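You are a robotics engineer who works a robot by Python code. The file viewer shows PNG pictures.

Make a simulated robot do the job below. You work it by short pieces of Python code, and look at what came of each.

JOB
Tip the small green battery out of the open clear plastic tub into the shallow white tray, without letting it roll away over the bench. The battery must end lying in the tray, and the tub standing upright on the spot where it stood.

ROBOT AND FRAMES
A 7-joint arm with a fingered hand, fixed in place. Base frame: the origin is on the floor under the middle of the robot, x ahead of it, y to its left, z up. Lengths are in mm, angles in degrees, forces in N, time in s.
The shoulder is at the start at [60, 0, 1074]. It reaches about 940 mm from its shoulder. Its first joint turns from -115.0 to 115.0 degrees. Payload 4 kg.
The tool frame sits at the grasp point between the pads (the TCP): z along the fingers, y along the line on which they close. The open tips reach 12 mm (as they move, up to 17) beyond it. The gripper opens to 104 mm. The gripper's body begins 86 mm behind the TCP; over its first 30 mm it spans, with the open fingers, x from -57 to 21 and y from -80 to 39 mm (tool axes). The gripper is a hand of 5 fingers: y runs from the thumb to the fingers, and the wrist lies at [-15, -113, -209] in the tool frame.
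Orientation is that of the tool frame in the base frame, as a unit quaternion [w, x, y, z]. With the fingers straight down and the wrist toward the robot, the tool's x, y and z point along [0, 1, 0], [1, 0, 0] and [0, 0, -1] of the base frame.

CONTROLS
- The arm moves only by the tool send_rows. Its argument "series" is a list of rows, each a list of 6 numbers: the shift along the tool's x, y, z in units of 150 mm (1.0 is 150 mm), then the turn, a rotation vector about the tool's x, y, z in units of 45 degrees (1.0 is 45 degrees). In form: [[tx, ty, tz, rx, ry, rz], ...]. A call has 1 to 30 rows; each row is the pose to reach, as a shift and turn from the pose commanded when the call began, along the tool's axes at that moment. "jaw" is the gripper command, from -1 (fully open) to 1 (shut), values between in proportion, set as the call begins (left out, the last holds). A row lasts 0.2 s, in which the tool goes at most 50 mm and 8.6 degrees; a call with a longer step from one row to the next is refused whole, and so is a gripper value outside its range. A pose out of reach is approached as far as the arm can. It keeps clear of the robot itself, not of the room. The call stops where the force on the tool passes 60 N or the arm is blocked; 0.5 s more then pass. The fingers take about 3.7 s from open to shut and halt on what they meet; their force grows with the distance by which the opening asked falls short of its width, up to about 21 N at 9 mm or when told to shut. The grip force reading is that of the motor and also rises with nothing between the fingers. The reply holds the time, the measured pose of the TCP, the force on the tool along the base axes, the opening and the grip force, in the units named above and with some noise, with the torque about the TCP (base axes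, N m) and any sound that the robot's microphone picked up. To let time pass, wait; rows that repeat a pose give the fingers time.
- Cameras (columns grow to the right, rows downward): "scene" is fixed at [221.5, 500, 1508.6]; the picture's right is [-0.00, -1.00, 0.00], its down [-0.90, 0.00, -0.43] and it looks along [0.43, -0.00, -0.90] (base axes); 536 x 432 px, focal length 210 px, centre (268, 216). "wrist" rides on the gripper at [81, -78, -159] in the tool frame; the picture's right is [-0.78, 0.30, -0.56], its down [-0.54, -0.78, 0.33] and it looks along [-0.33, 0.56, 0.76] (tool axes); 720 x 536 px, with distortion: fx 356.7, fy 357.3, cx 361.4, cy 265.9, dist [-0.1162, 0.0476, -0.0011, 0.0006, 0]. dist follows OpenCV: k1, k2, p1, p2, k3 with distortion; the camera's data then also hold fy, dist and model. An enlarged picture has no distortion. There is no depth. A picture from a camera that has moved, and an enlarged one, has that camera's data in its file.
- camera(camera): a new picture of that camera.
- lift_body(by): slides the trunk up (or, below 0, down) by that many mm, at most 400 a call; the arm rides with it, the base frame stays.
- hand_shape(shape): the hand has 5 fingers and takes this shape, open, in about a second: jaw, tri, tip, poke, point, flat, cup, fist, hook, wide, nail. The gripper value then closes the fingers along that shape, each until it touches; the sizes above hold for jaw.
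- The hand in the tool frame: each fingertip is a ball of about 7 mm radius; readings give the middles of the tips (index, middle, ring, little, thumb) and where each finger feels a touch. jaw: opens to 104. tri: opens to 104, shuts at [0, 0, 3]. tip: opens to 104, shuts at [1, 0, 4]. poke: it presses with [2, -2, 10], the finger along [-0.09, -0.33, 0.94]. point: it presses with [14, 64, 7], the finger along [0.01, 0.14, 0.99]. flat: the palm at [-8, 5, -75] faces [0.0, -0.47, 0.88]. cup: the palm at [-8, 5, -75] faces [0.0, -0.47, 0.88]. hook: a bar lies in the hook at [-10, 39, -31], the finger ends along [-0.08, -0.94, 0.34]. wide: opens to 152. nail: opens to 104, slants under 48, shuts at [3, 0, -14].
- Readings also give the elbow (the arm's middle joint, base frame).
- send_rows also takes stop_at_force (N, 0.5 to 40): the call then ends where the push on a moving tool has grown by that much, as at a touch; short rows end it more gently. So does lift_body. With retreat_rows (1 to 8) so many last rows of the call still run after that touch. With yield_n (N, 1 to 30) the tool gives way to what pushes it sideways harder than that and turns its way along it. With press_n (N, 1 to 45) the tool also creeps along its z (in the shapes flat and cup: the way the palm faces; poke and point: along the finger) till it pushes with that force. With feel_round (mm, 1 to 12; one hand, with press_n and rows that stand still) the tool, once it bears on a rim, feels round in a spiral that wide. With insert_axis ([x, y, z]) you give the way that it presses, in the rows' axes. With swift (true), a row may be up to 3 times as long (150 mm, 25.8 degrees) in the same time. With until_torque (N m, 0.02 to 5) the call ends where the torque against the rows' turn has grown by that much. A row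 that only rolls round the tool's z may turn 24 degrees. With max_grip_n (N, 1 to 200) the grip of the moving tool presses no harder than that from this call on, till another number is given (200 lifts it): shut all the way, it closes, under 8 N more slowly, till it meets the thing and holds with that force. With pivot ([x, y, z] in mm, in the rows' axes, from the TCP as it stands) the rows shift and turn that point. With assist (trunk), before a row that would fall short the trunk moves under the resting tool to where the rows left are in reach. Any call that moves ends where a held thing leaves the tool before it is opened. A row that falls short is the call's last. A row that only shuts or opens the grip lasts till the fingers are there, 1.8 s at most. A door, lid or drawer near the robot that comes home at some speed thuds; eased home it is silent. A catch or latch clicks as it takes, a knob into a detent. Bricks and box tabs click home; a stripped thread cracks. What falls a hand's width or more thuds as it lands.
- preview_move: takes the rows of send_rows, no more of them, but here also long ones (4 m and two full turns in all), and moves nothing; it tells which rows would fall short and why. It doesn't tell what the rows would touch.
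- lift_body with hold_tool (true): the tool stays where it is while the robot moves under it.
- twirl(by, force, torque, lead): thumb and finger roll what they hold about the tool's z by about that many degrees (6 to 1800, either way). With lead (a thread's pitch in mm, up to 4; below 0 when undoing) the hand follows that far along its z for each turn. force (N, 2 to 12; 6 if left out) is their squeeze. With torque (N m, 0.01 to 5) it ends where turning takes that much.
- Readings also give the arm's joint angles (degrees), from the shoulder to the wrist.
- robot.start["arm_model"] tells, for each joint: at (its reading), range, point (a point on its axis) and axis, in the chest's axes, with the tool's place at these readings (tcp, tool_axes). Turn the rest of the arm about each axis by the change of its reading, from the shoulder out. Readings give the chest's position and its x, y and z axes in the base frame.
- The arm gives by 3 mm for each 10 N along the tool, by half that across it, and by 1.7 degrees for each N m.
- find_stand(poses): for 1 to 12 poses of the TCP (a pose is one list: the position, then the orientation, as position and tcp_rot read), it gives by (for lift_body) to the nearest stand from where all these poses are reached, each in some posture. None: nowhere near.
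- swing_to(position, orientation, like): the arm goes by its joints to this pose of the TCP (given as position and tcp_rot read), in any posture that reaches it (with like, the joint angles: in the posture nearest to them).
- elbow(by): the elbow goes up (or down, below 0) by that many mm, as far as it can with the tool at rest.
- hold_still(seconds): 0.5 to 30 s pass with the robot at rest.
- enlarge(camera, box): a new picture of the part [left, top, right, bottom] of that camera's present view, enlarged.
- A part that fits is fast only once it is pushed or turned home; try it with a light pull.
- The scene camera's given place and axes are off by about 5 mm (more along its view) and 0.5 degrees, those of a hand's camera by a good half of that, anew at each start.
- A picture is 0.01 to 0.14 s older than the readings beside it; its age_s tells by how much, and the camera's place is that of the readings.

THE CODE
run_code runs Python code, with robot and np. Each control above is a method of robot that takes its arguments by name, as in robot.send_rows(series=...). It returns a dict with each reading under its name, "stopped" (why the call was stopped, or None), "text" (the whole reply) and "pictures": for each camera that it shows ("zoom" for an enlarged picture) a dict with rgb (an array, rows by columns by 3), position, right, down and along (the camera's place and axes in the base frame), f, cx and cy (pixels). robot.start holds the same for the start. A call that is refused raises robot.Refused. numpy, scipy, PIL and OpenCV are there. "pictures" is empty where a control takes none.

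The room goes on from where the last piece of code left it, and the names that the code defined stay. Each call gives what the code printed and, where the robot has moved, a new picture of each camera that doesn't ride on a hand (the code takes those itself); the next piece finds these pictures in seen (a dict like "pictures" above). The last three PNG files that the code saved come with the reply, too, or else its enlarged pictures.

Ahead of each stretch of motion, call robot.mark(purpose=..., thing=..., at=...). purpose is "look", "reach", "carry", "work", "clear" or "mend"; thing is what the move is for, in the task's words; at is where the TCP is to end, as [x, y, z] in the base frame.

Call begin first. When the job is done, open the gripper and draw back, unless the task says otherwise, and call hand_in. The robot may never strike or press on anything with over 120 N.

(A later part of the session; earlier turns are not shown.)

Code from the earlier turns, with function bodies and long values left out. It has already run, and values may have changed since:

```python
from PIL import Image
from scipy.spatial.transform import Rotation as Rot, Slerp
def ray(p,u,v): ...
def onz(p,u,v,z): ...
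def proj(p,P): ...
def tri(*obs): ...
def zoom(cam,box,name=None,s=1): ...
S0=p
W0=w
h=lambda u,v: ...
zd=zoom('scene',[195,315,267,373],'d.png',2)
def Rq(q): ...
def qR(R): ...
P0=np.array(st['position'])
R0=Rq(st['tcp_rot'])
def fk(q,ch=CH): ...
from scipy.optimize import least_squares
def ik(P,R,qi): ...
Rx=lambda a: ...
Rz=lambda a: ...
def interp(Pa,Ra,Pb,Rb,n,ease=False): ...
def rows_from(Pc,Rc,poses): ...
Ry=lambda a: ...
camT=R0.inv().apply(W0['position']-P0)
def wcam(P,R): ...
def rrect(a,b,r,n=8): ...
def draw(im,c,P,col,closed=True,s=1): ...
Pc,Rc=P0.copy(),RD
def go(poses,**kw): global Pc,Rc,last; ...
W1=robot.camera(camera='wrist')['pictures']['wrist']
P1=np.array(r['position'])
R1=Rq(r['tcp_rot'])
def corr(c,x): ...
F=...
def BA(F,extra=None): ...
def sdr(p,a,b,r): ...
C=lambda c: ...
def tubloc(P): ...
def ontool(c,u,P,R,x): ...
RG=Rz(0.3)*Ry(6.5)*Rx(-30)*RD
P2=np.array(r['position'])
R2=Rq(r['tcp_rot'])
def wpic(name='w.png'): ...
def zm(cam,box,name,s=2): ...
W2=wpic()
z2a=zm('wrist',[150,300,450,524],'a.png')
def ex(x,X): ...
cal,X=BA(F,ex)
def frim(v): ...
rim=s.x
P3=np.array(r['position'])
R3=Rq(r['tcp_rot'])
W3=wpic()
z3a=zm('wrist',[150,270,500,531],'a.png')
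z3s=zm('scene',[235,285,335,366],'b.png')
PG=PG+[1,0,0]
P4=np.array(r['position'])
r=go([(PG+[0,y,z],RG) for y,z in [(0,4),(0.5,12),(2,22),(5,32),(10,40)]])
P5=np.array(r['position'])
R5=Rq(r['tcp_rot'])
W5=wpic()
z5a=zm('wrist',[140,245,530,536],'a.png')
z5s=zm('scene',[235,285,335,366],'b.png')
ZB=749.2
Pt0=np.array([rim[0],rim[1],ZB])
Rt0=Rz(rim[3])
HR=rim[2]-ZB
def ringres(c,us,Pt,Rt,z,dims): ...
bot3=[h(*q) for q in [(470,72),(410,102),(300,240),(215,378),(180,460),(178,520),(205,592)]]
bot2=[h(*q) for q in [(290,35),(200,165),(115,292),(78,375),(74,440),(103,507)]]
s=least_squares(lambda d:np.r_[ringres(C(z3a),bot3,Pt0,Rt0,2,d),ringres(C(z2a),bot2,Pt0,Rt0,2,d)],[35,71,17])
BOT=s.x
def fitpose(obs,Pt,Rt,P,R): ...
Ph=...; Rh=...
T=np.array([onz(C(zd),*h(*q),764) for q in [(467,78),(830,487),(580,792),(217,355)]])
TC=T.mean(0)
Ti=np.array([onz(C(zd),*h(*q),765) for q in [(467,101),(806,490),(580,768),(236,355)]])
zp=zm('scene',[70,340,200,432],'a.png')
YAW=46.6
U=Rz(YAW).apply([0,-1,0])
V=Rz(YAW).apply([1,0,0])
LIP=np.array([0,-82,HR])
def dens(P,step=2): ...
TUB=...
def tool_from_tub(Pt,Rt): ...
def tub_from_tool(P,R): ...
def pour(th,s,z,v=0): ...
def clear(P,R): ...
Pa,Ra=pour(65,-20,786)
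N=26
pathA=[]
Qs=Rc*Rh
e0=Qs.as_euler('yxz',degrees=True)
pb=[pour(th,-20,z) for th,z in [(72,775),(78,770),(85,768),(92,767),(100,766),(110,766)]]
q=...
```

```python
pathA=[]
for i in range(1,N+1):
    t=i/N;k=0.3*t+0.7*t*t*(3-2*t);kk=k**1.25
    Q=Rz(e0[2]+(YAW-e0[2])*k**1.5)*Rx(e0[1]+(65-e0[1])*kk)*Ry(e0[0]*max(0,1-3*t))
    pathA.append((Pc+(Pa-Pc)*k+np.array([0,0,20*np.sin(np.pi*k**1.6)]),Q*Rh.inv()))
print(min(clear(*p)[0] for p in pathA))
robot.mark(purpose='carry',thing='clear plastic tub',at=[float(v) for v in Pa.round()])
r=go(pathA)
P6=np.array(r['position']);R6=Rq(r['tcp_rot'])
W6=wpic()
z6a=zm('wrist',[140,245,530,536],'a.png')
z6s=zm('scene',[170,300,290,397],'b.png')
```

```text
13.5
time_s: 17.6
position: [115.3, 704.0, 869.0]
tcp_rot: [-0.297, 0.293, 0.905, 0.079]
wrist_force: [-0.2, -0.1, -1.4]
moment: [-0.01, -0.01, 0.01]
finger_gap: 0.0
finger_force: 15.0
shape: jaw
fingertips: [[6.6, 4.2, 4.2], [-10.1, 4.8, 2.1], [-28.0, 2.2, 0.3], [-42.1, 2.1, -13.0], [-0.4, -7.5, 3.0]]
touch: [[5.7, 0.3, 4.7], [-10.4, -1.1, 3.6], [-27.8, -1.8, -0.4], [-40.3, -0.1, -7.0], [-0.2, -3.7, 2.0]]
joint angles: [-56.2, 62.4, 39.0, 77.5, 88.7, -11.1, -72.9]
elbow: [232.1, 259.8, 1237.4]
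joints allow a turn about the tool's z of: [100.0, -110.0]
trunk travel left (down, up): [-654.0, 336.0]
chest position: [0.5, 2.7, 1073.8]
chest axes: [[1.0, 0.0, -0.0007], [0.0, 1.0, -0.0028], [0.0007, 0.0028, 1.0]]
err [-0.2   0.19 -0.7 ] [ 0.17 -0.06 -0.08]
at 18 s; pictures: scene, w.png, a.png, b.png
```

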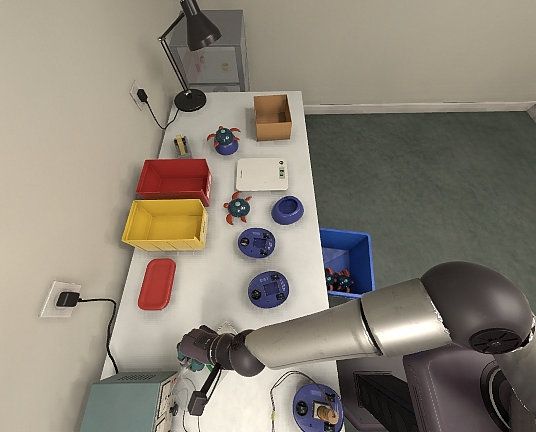

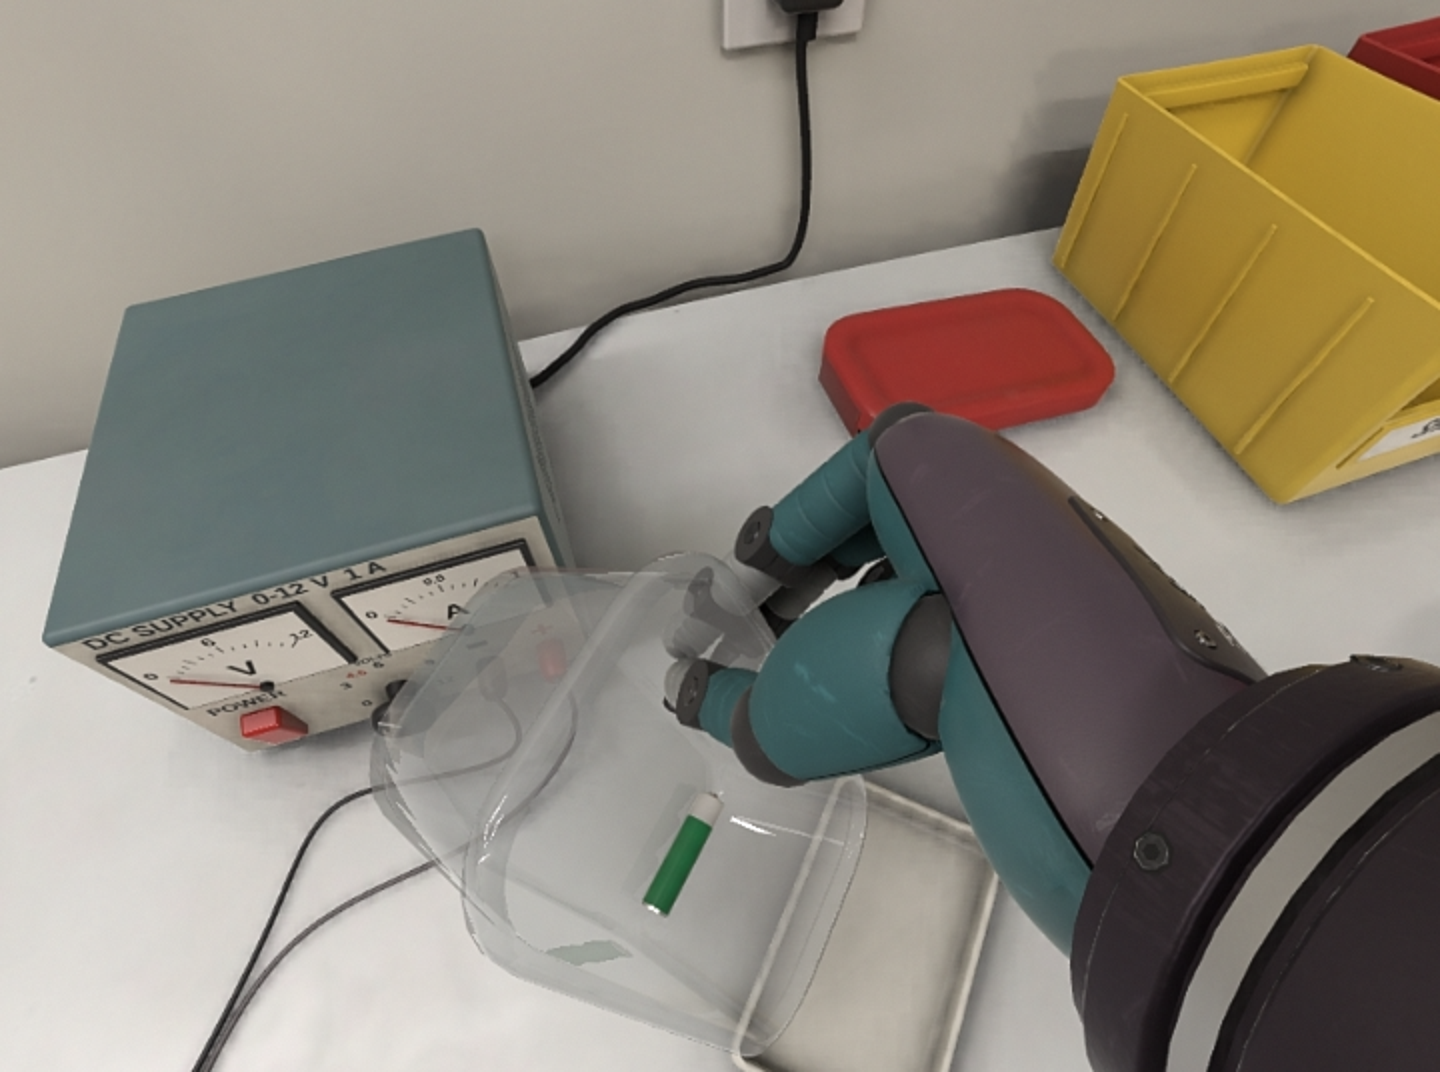

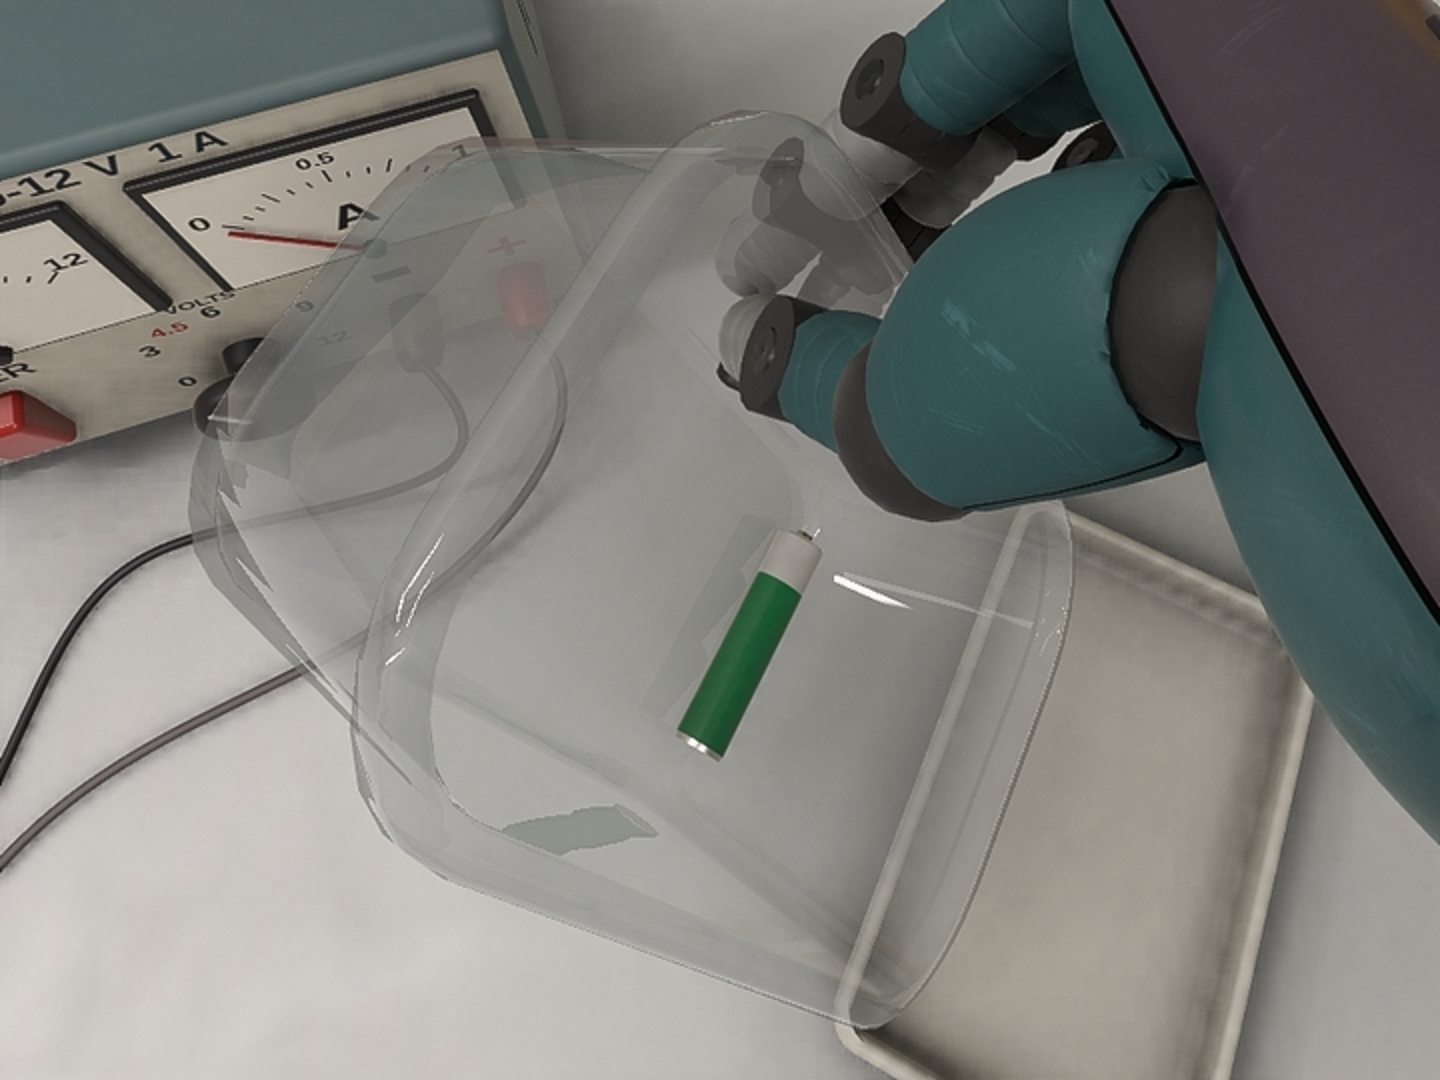

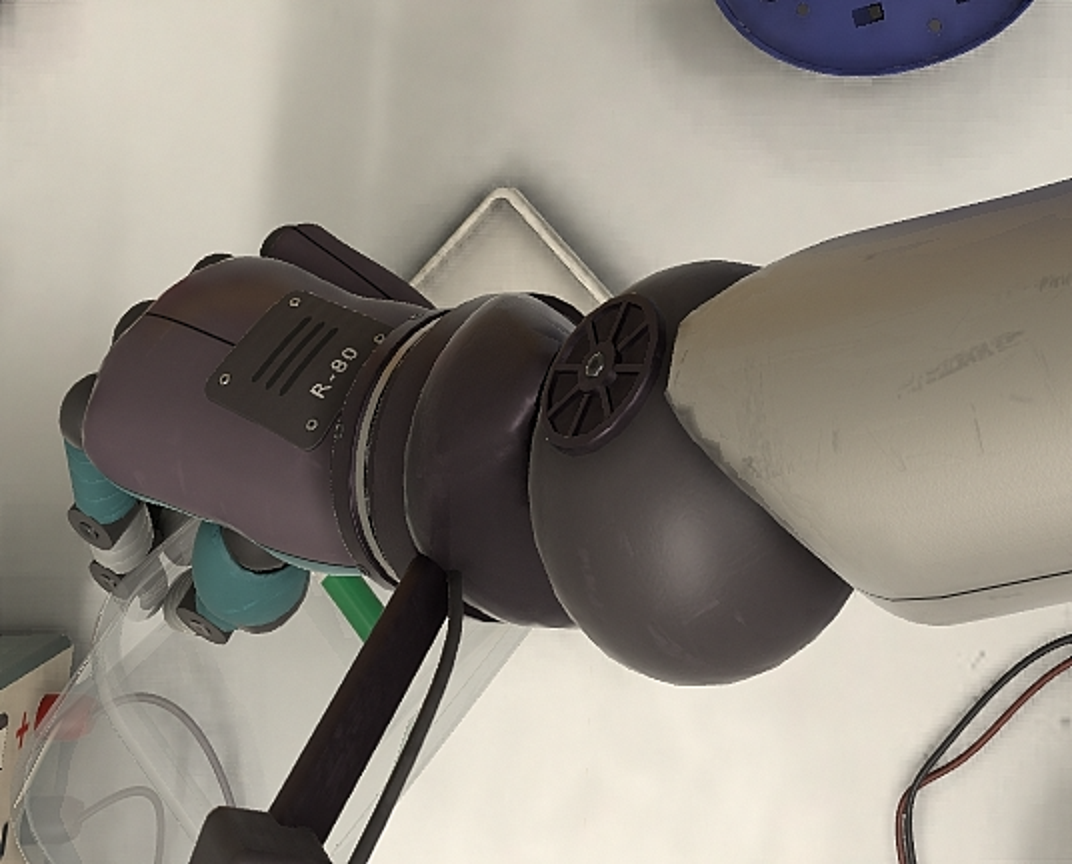

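```python
Ph5,Rh5=Ph,Rh
Ph,Rh=fitpose([(z6a,[(740,110),(685,135),(540,322),(372,620),(353,720),(388,838),(445,882),(650,955),(875,1030),(950,955),(1008,810),(1072,570),(880,222)],'r'),(z6a,[(468,138),(412,163),(315,275),(228,392),(195,462),(189,520),(215,588)],'b')],*tub_from_tool(P6,R6),P6,R6)
def overlay(c,P,R,name):
    im=np.array(Image.fromarray(c['rgb']).resize((c['rgb'].shape[1]*2,c['rgb'].shape[0]*2),Image.BICUBIC));cc=C(c)
    Pt,Rt=tub_from_tool(P,R)
    draw(im,cc,Pt+Rt.apply(rrect(*rim[4:])+[0,0,HR]),(255,255,0),s=2);draw(im,cc,Pt+Rt.apply(rrect(*BOT)+[0,0,2]),(255,255,0),s=2)
    draw(im,cc,TC+Rz(YAW).apply(rrect(54.6,34.8,7)),(255,0,0),s=2)
    Image.fromarray(im).save(name)
overlay(z6a,P6,R6,'a.png')
Pt,Rt=tub_from_tool(P6,R6);L=Pt+Rt.apply(LIP);print(L,(L-TC)@U,(L-TC)@V,Rt.as_euler('yxz',degrees=True))
for u in [(803,535),(699,745)]:
    o,d=ray(C(z6a),*h(*u));o=Rt.inv().apply(o-Pt);d=Rt.inv().apply(d);print(o+d*(7.5-o[2])/d[2])
print(tri((C(zd),*h(580,768)),(C(z6a),*h(850,1035))),tri((C(zd),*h(235,355)),(C(z6a),*h(1033,510))))
```

```text
delta [-2.02  1.86 -0.69 -0.68 -1.21  0.57] rms 0.448319688433997
[133.25 634.24 785.45] -22.588574378545346 -0.28697656764649704 [-2.76 64.37 48.16]
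[ 21.91 -56.1    7.5 ]
[-21.17 -54.89   7.5 ]
(array([ 89.97, 605.46, 754.02]), [1.0, 1.0]) (array([162.  , 681.99, 759.64]), [2.2, 2.2])
at 18 s; pictures: a.png
```

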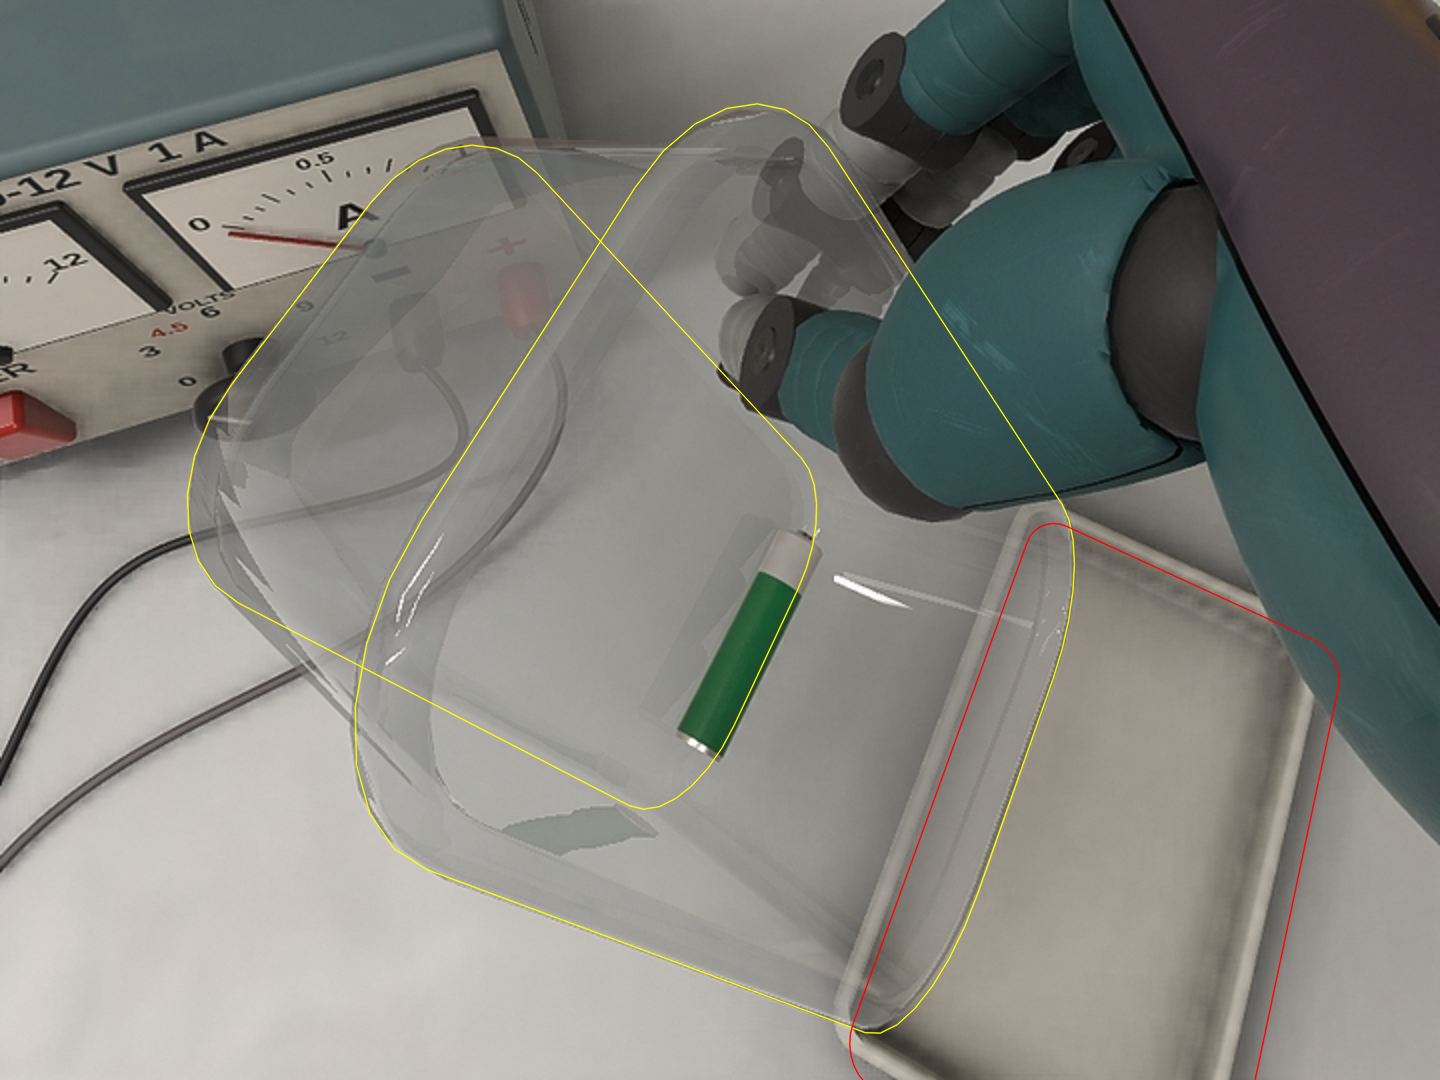

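```python
print(onz(C(z6s),*h(505,187),764),onz(C(zd),*h(468,89),764))
overlay(z6s,P6,R6,'b.png')
F['hubA']=[(zp,h(813,567)),(z6a,h(376,247))]
F['plus']=[(zp,h(845,450)),(z6a,h(506,245))]
F['psuc']=[(zp,h(749,461)),(z6a,h(499,50))]
F['b7']=[(zp,h(367,46)),(W6,h(677,311))]
F['tr3']=[(zd,h(580,768)),(z6a,h(850,1035))]
F['tr4']=[(zd,h(235,355)),(z6a,h(1033,510))]
for n in ['hubA','plus','psuc','b7']: print(n,tri(*[(C(c),*u) for c,u in F[n]]))
cal_old=cal.copy()
cal2,X2=BA(F,ex)
for n in X2: print(n,X2[n],[np.round(proj(corr(c,cal2),X2[n])[0]-u,1) for c,u in F[n]])
for W,P,R in [(W0,P0,R0),(W1,P1,R1),(W2,P2,R2),(W3,P3,R3),(W5,P5,R5),(W6,P6,R6),(z6a,P6,R6)]: print(R.inv().apply(W['position']-P),R.inv().apply(W['along'])*100)
```

```text
[210.62 634.03 764.  ] [210.64 634.24 764.  ]
hubA (array([ 44.33, 753.98, 837.92]), [0.6, 0.6])
plus (array([ 66.02, 760.3 , 811.47]), [1.8, 1.8])
psuc (array([ 78.61, 763.71, 874.97]), [0.9, 0.9])
b7 (array([180.12, 985.57, 757.38]), [1.6, 1.6])
cost 41.265846246702786 74 [  3.25  -1.88  -1.91   0.09  -0.22   0.85   0.67   0.57  -6.1    0.3    0.2    0.19 750.44] [2.4  2.03 0.87 0.13 0.17 0.1  0.49 0.4  0.58 0.07 0.09 0.07 0.71]
b1 [916.44 522.93 750.45] [array([-0.3, -0.2]), array([0. , 0.2])]
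b2 [169.79 562.51 750.55] [array([0.3, 0.4]), array([1. , 0.4]), array([0.4, 0.1]), array([0.6, 0.3]), array([-0.7, -0.5])]
b3 [325.98 666.87 750.44] [array([ 0., -0.]), array([-0.,  0.])]
b4 [278.25 727.8  750.44] [array([ 0.2, -0. ]), array([-0. , -0.1])]
b5 [ 68.49 471.05 750.37] [array([-0.5, -0.4]), array([0.3, 0.2]), array([-0.7, -0.5]), array([0.1, 0.3])]
bcorner [1355.68  304.24  750.44] [array([-0.1,  0.2]), array([ 0.2, -0.1])]
T [837.14 436.9  769.28] [array([-0.2, -0.4]), array([-0. ,  0.1]), array([-0.6,  0.2]), array([0.4, 0.1])]
lcd3 [751.14 424.68 769.1 ] [array([-0.1,  0.1]), array([ 0. , -0.2]), array([-0. ,  0.3])]
lcd1 [812.21 448.26 767.29] [array([0.4, 0.4]), array([0.1, 0.4]), array([-0. , -0.8])]
fin [671.   563.98 757.09] [array([-0.1, -0.1]), array([-0.1, -0.5]), array([-0.1,  0.7])]
tbtn [619.54 617.48 790.34] [array([ 0.1, -0.1]), array([-0. ,  0.3]), array([ 0. , -0.4])]
p1 [308.53 509.68 778.71] [array([0.1, 0.1]), array([-0. , -0.1])]
p2 [306.66 476.83 778.85] [array([0.1, 0.2]), array([ 0.2, -0. ]), array([-0.1, -0.1])]
p3 [288.23 503.94 778.29] [array([0.4, 0.4]), array([-0. , -0.3])]
screw [264.73 528.96 792.14] [array([0.4, 0.6]), array([0.4, 0.4]), array([-0.2, -0.6])]
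screw2 [258.8  482.26 792.15] [array([-0.1, -0. ]), array([0., 0.]), array([-0., -0.])]
nub [172.04 440.96 758.64] [array([-0.3, -0.5]), array([-0.1, -1.2]), array([-0.1,  1.1])]
neg [128.26 440.77 759.24] [array([-0.1, -0.9]), array([-0.1,  0.3])]
tr1 [208.23 636.34 765.09] [array([ 1.3, -0.4]), array([-1.1, -0.8]), array([0.3, 0.4])]
tr2 [135.79 561.55 767.25] [array([0. , 1.1]), array([-0. , -1.3]), array([-0. ,  0.6])]
b6 [123.77 354.91 750.35] [array([-0.7, -1.1]), array([0.7, 1. ])]
hubA [ 38.74 763.65 822.43] [array([ 0.1, -0.4]), array([-0.2, -0. ])]
plus [ 62.15 768.57 798.46] [array([-0.8,  1.1]), array([0.8, 0.3])]
psuc [ 76.39 769.51 868.98] [array([ 0.2, -0.4]), array([-0.2, -0.1])]
b7 [180.64 995.75 750.5 ] [array([-0.6, -0.7]), array([-0.3,  0.8])]
tr3 [ 89.8  605.44 768.28] [array([0.2, 0.3]), array([ 0.1, -0.1])]
tr4 [160.87 682.   764.57] [array([-0.6, -0.2]), array([0. , 0.2])]
[  82.    -80.05 -158.27] [-33.49  55.77  75.95]
[  80.12  -79.77 -159.81] [-33.38  55.52  76.18]
[  79.41  -78.01 -158.97] [-33.24  55.54  76.22]
[  80.6   -76.82 -159.51] [-33.41  55.56  76.14]
[  79.58  -78.64 -159.5 ] [-33.45  55.51  76.16]
[  82.87  -78.94 -159.48] [-33.56  55.33  76.24]
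[  82.87  -78.94 -159.48] [-33.56  55.33  76.24]
at 18 s; pictures: b.png
```

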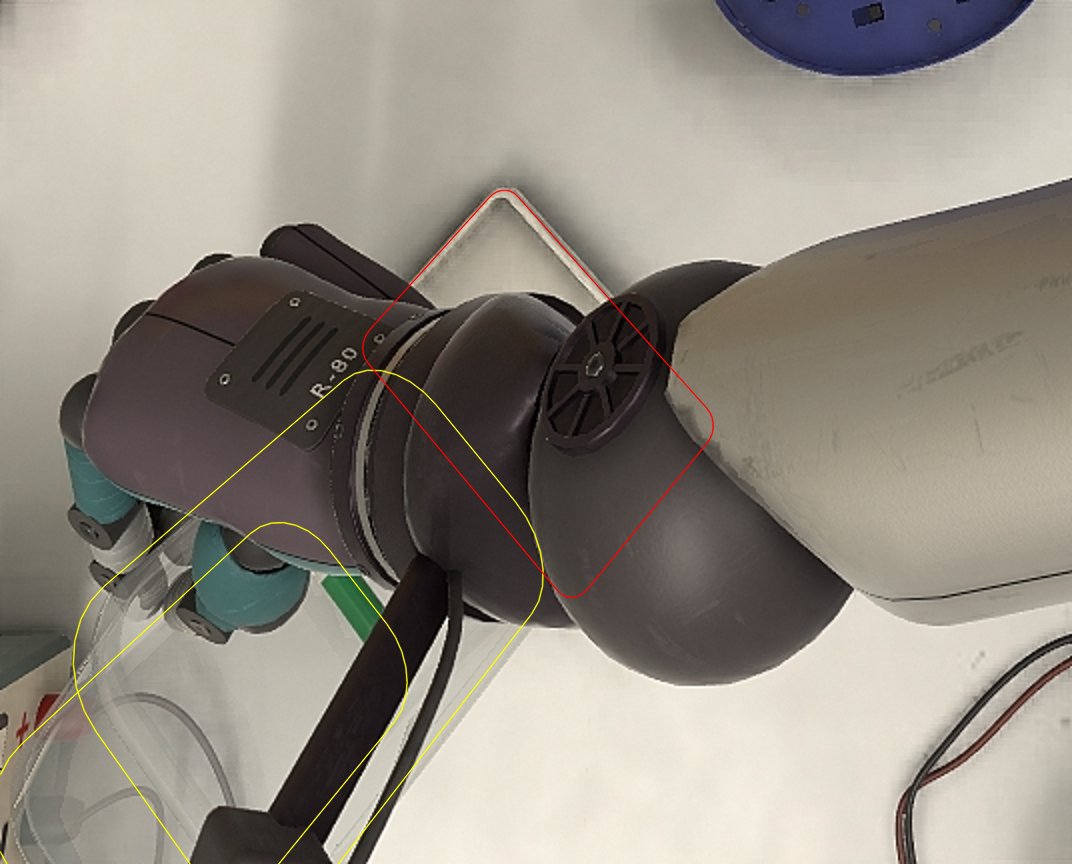

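```python
cal=cal2;ZB=cal[12]
s=least_squares(frim,rim);print(s.x,s.fun.std());rim=s.x
Pt0=np.array([rim[0],rim[1],ZB]);Rt0=Rz(rim[3]);HR=rim[2]-ZB;LIP=np.array([0,-rim[5],HR])
s=least_squares(lambda d:np.r_[ringres(C(z3a),bot3,Pt0,Rt0,2,d),ringres(C(z2a),bot2,Pt0,Rt0,2,d)],[35,71,17]);print(s.x,s.fun.std());BOT=s.x
obs6=[(z6a,[(740,110),(685,135),(540,322),(372,620),(353,720),(388,838),(445,882),(650,955),(875,1030),(950,955),(1008,810),(1072,570),(880,222)],'r'),(z6a,[(468,138),(412,163),(315,275),(228,392),(195,462),(189,520),(215,588)],'b'),(z6s,[(528,632),(420,770)],'r')]
Ph,Rh=fitpose(obs6,*tub_from_tool(P6,R6),P6,R6)
T=np.array([onz(C(zd),*h(*q),765) for q in [(467,78),(830,487),(580,792),(217,355)]]);TC=T.mean(0);print(TC)
overlay(z6a,P6,R6,'a.png')
Pt,Rt=tub_from_tool(P6,R6);L=Pt+Rt.apply(LIP);print(L,(L-TC)@U,(L-TC)@V,Rt.as_euler('yxz',degrees=True),Rh.inv().apply(-Ph))
def clear(P,R):
    Pt,Rt=tub_from_tool(P,R);Wp=Pt+Rt.apply(TUB)
    d=sdr(Rz(-YAW).apply(Wp-TC)[:,:2],52.5,32.5,5)
    return round(float((np.hypot(d,np.maximum(Wp[:,2]-765,0))-2.2).min()),1),round(float(Wp[:,2].min()-ZB),1)
for th,z in [(68,780),(72,775),(78,770),(82,768),(85,767),(92,766),(100,766),(110,766)]: print(th,z,clear(*pour(th,-19,z)))
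```

```text
[150.   440.19 807.22   0.23  45.14  82.11  25.48] 0.8131092846236283
[35.51 72.34 21.03] 0.6837896813312109
delta [-0.48 -1.64  2.12  0.09 -0.04 -0.09] rms 0.4256657011278162
[148.51 621.5  765.  ]
[132.39 632.76 787.16] -19.4429938139142 -2.895053479044082 [-2.64 64.47 47.97] [40.55 17.76 35.67]
68 780 (13.3, 17.7)
72 775 (9.6, 16.6)
78 770 (6.3, 17.6)
82 768 (5.3, 17.5)
85 767 (5.0, 16.6)
92 766 (5.6, 15.7)
100 766 (7.4, 15.3)
110 766 (9.6, 14.9)
at 18 s; pictures: a.png
```

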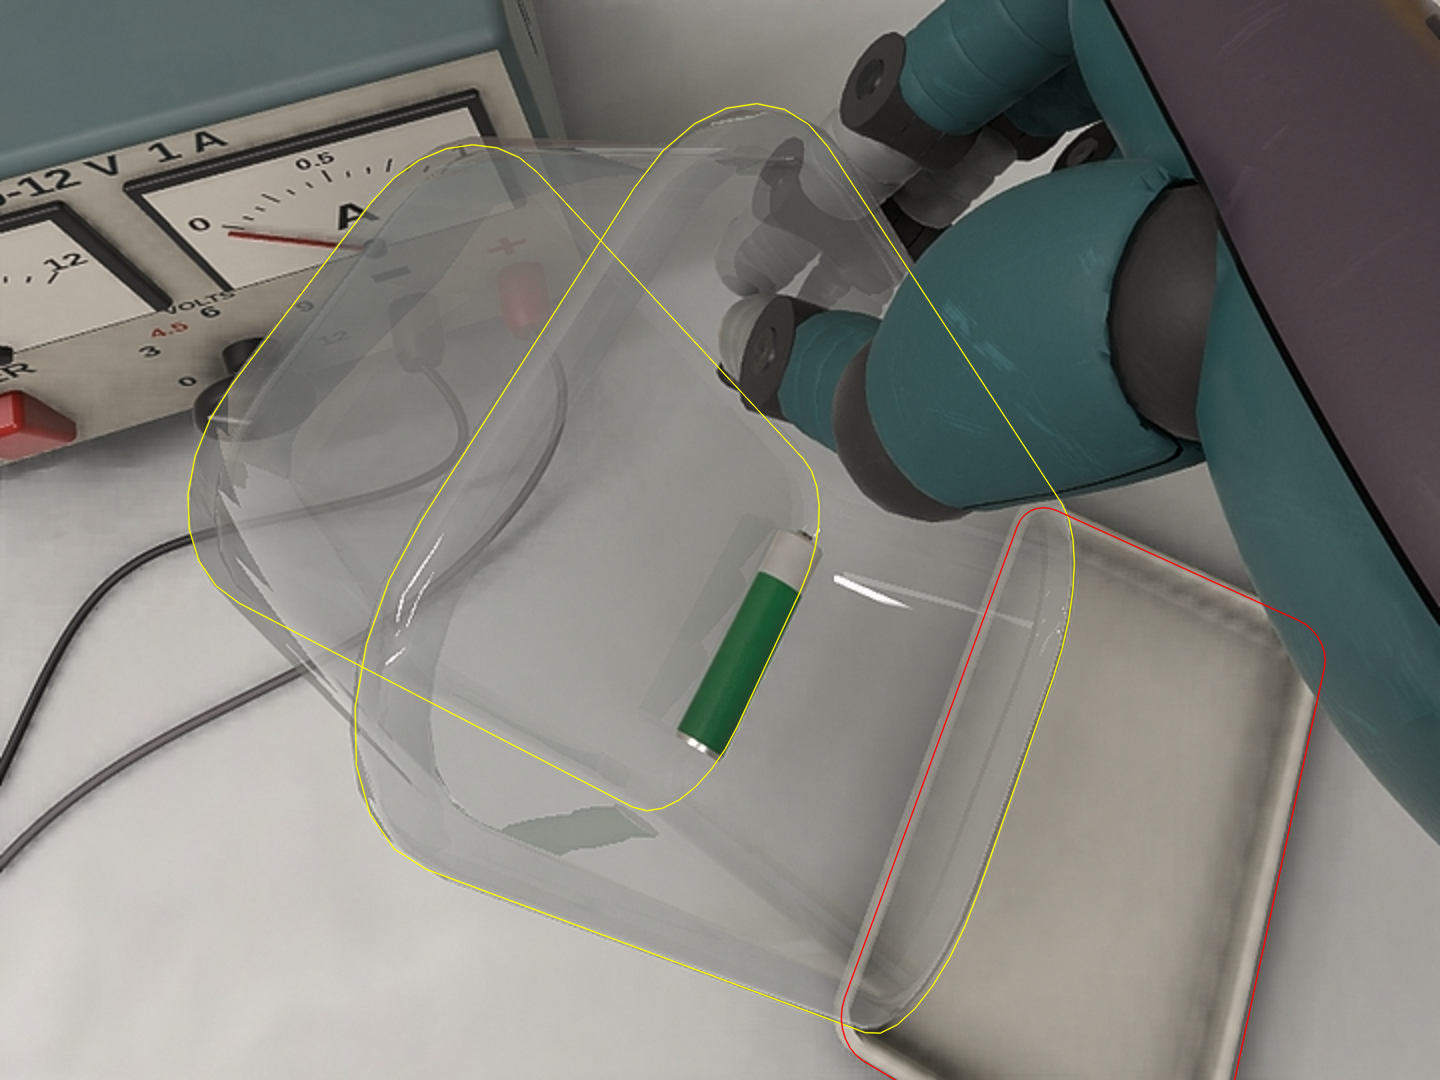

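```python
ths=list(np.linspace(64.5,82,10)[1:])+list(np.linspace(82,91,15)[1:])
pathB=[]
Pref,Rref=pour(64.5,-20,787.5);dP=Pc-Pref;dR=(Rc*Rref.inv()).as_rotvec()
for i,th in enumerate(ths):
    P,R=pour(th,-20,np.interp(th,[64.5,68,72,78,82,85,92],[787.5,781,775,770,768,767,766]))
    k=max(0,1-(i+1)/6);pathB.append((P+dP*k,Rot.from_rotvec(dR*k)*R))
print(min(clear(*p)[0] for p in pathB))
robot.mark(purpose='work',thing='small green battery',at=[float(v) for v in pathB[-1][0].round()])
r=go(pathB)
P7=np.array(r['position']);R7=Rq(r['tcp_rot'])
W7=wpic()
z7a=zm('wrist',[140,245,530,536],'a.png')
z7s=zm('scene',[170,300,290,397],'b.png')
```

```text
4.9
time_s: 22.8
position: [148.0, 676.4, 866.6]
tcp_rot: [-0.491, 0.245, 0.821, 0.159]
wrist_force: [-0.1, -0.1, -1.0]
moment: [0.05, -0.01, 0.01]
finger_gap: 0.0
finger_force: 14.6
shape: jaw
fingertips: [[7.5, 3.9, 5.0], [-10.0, 4.1, 2.1], [-27.8, 2.9, 0.1], [-43.4, 1.7, -12.3], [-0.4, -7.5, 3.0]]
touch: [[7.4, 0.4, 5.2], [-10.4, -1.0, 3.1], [-28.1, -0.5, -0.2], [-40.0, 0.6, -6.9], [-0.2, -3.5, 3.1]]
joint angles: [-27.6, 94.3, 74.3, 83.8, 34.3, -8.5, -53.5]
elbow: [367.5, 160.3, 1048.2]
joints allow a turn about the tool's z of: [20.0, -50.0]
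trunk travel left (down, up): [-654.0, 336.0]
chest position: [1.3, 3.1, 1071.4]
chest axes: [[1.0, 0.0, -0.0013], [0.0, 1.0, -0.0024], [0.0013, 0.0024, 1.0]]
err [ 0.23 -1.61  0.23] [-0.22  0.16  0.01]
at 23 s; pictures: scene, w.png, a.png, b.png
```

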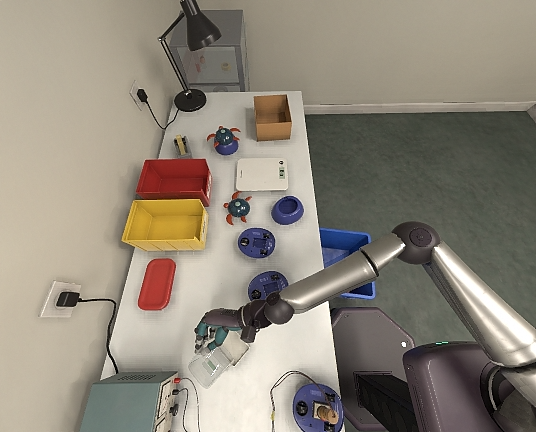

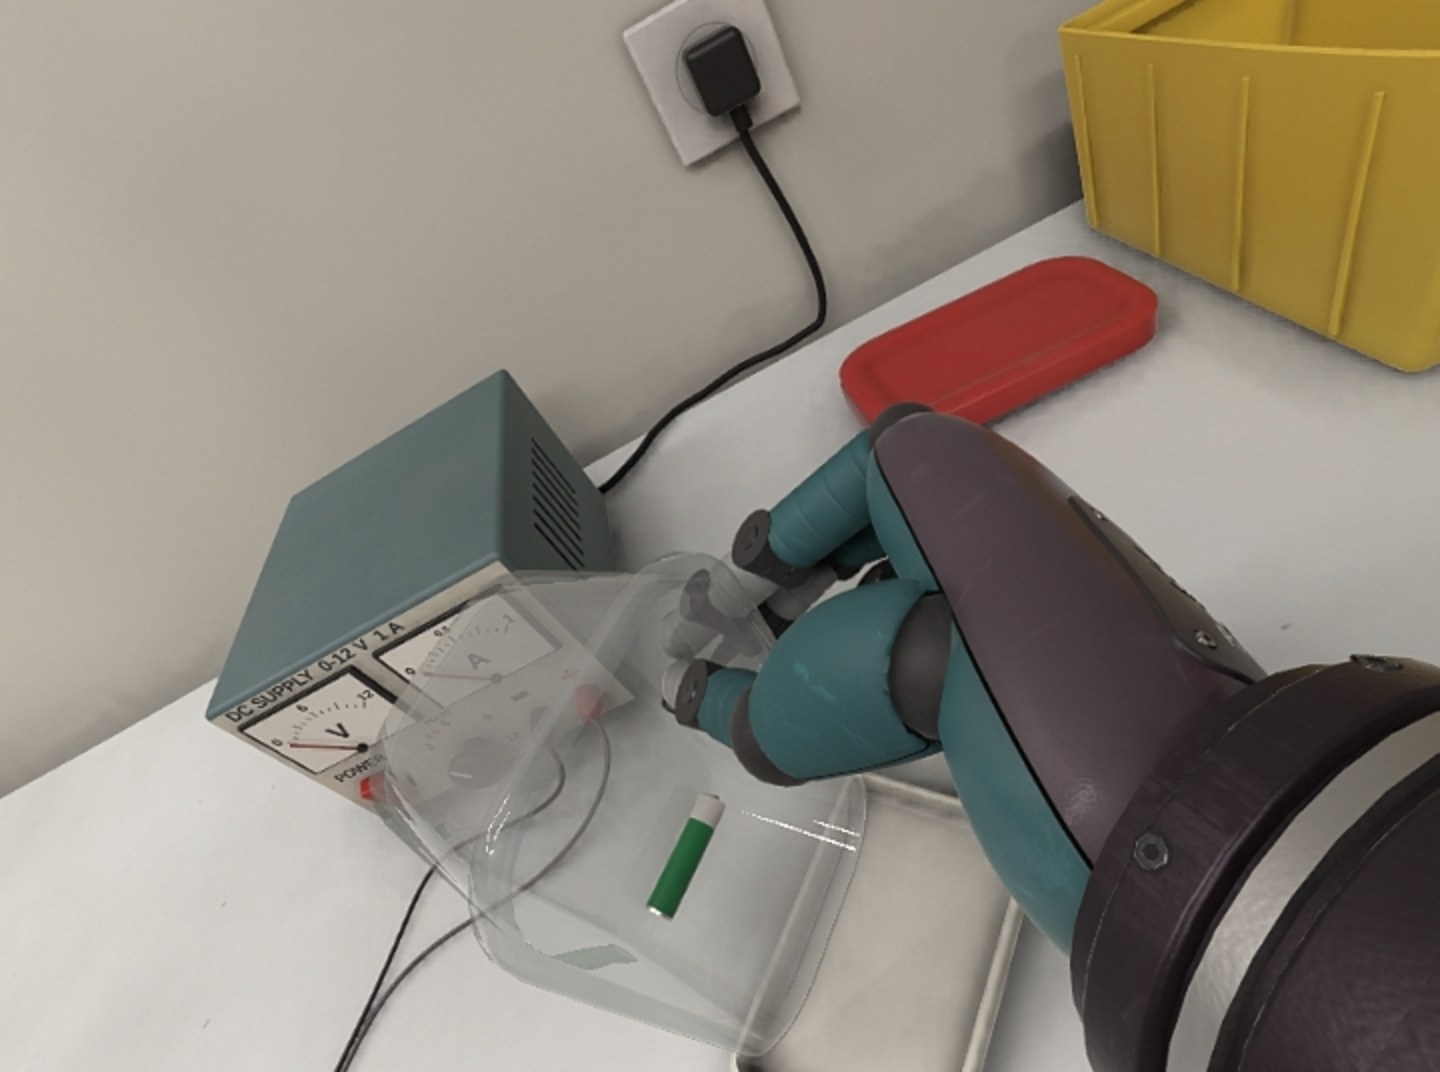

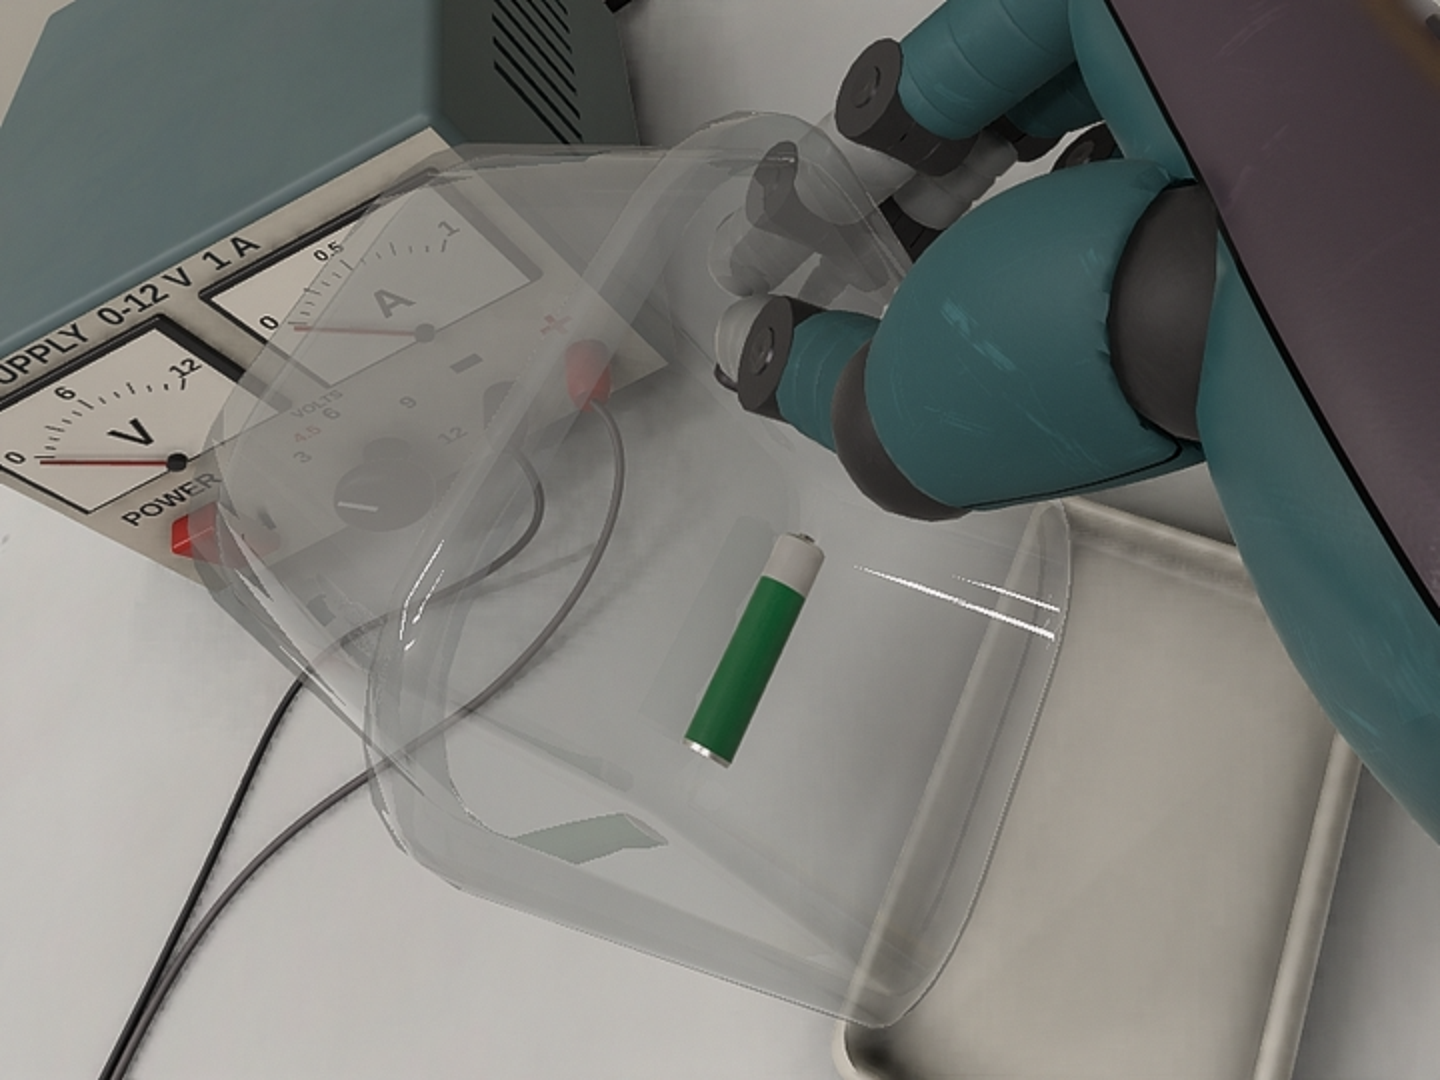

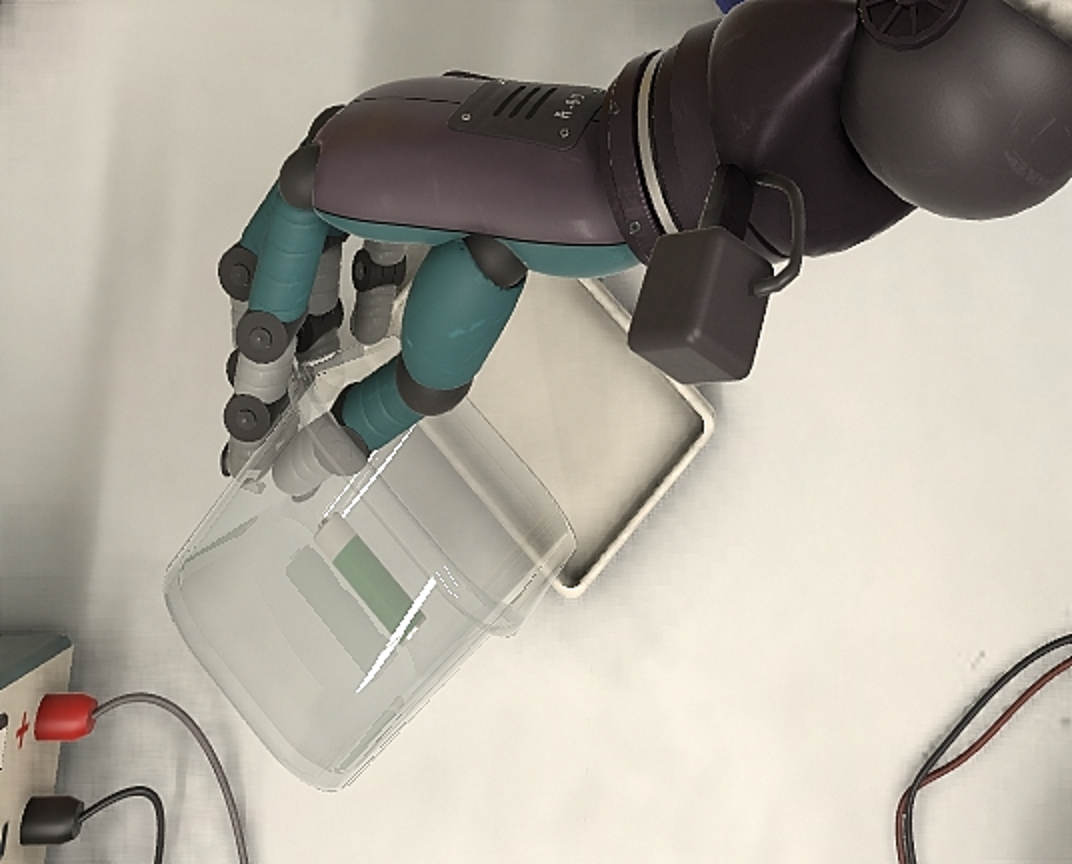

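```python
obs7=[(z7a,[(745,111),(690,135),(545,325),(385,625),(364,725),(402,845),(460,890),(650,955),(882,1028),(955,948),(1008,810),(1071,570),(880,215)],'r'),(z7a,[(470,144),(325,275),(240,392),(200,470),(215,595)],'b'),(z7s,[(470,400),(520,457),(560,505),(577,548),(512,636)],'r'),(z7s,[(164,590),(190,655),(280,765),(330,791)],'b')]
Ph7,Rh7=fitpose(obs7,*tub_from_tool(P7,R7),P7,R7)
Pt,Rt=P7+R7.apply(Ph7),R7*Rh7;L=Pt+Rt.apply(LIP);print(L,(L-TC)@U,(L-TC)@V,np.degrees(((Rz(YAW)*Rx(91)).inv()*Rt).as_rotvec()))
assert abs((L-TC)@U+20)<5 and abs(L[2]-766)<4
pathC=[pour(th,-20,np.interp(th,[91,100],[766,764])) for th in np.linspace(91,100,15)[1:]]
robot.mark(purpose='work',thing='small green battery',at=[float(v) for v in pathC[-1][0].round()])
r=go(pathC)
P8=np.array(r['position']);R8=Rq(r['tcp_rot'])
z8a=zm('wrist',[140,245,530,536],'a.png')
z8s=zm('scene',[170,300,290,397],'b.png')
```

```text
delta [ 0.2   1.13 -2.09 -0.58  1.08  0.45] rms 1.3187113460461282
[135.91 635.06 765.05] -18.46924390673989 1.1941462192436296 [-0.61  1.09  0.18]
time_s: 26.0
position: [157.8, 666.7, 866.9]
tcp_rot: [-0.549, 0.225, 0.782, 0.191]
wrist_force: [-0.1, 0.1, -0.5]
moment: [0.03, -0.02, -0.01]
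finger_gap: 0.0
finger_force: 15.3
shape: jaw
fingertips: [[7.5, 3.9, 5.0], [-10.0, 4.1, 2.1], [-26.7, 3.6, 0.1], [-42.1, 1.5, -12.3], [-0.4, -7.5, 3.0]]
touch: [[7.4, -0.6, 5.1], [-10.1, -0.9, 3.5], [-27.8, -2.1, 0.2], [-39.5, 1.1, -6.8], [-0.6, -2.7, 3.3]]
joint angles: [-22.7, 105.3, 80.4, 83.7, 28.0, -3.2, -56.1]
elbow: [373.9, 126.8, 979.9]
joints allow a turn about the tool's z of: [30.0, -10.0]
trunk travel left (down, up): [-654.0, 336.0]
chest position: [1.3, 3.0, 1071.4]
chest axes: [[1.0, 0.0, -0.0013], [0.0, 1.0, -0.0022], [0.0013, 0.0022, 1.0]]
err [-1.53 -0.38  0.88] [0.08 0.01 0.07]
at 26 s; pictures: scene, a.png, b.png
```

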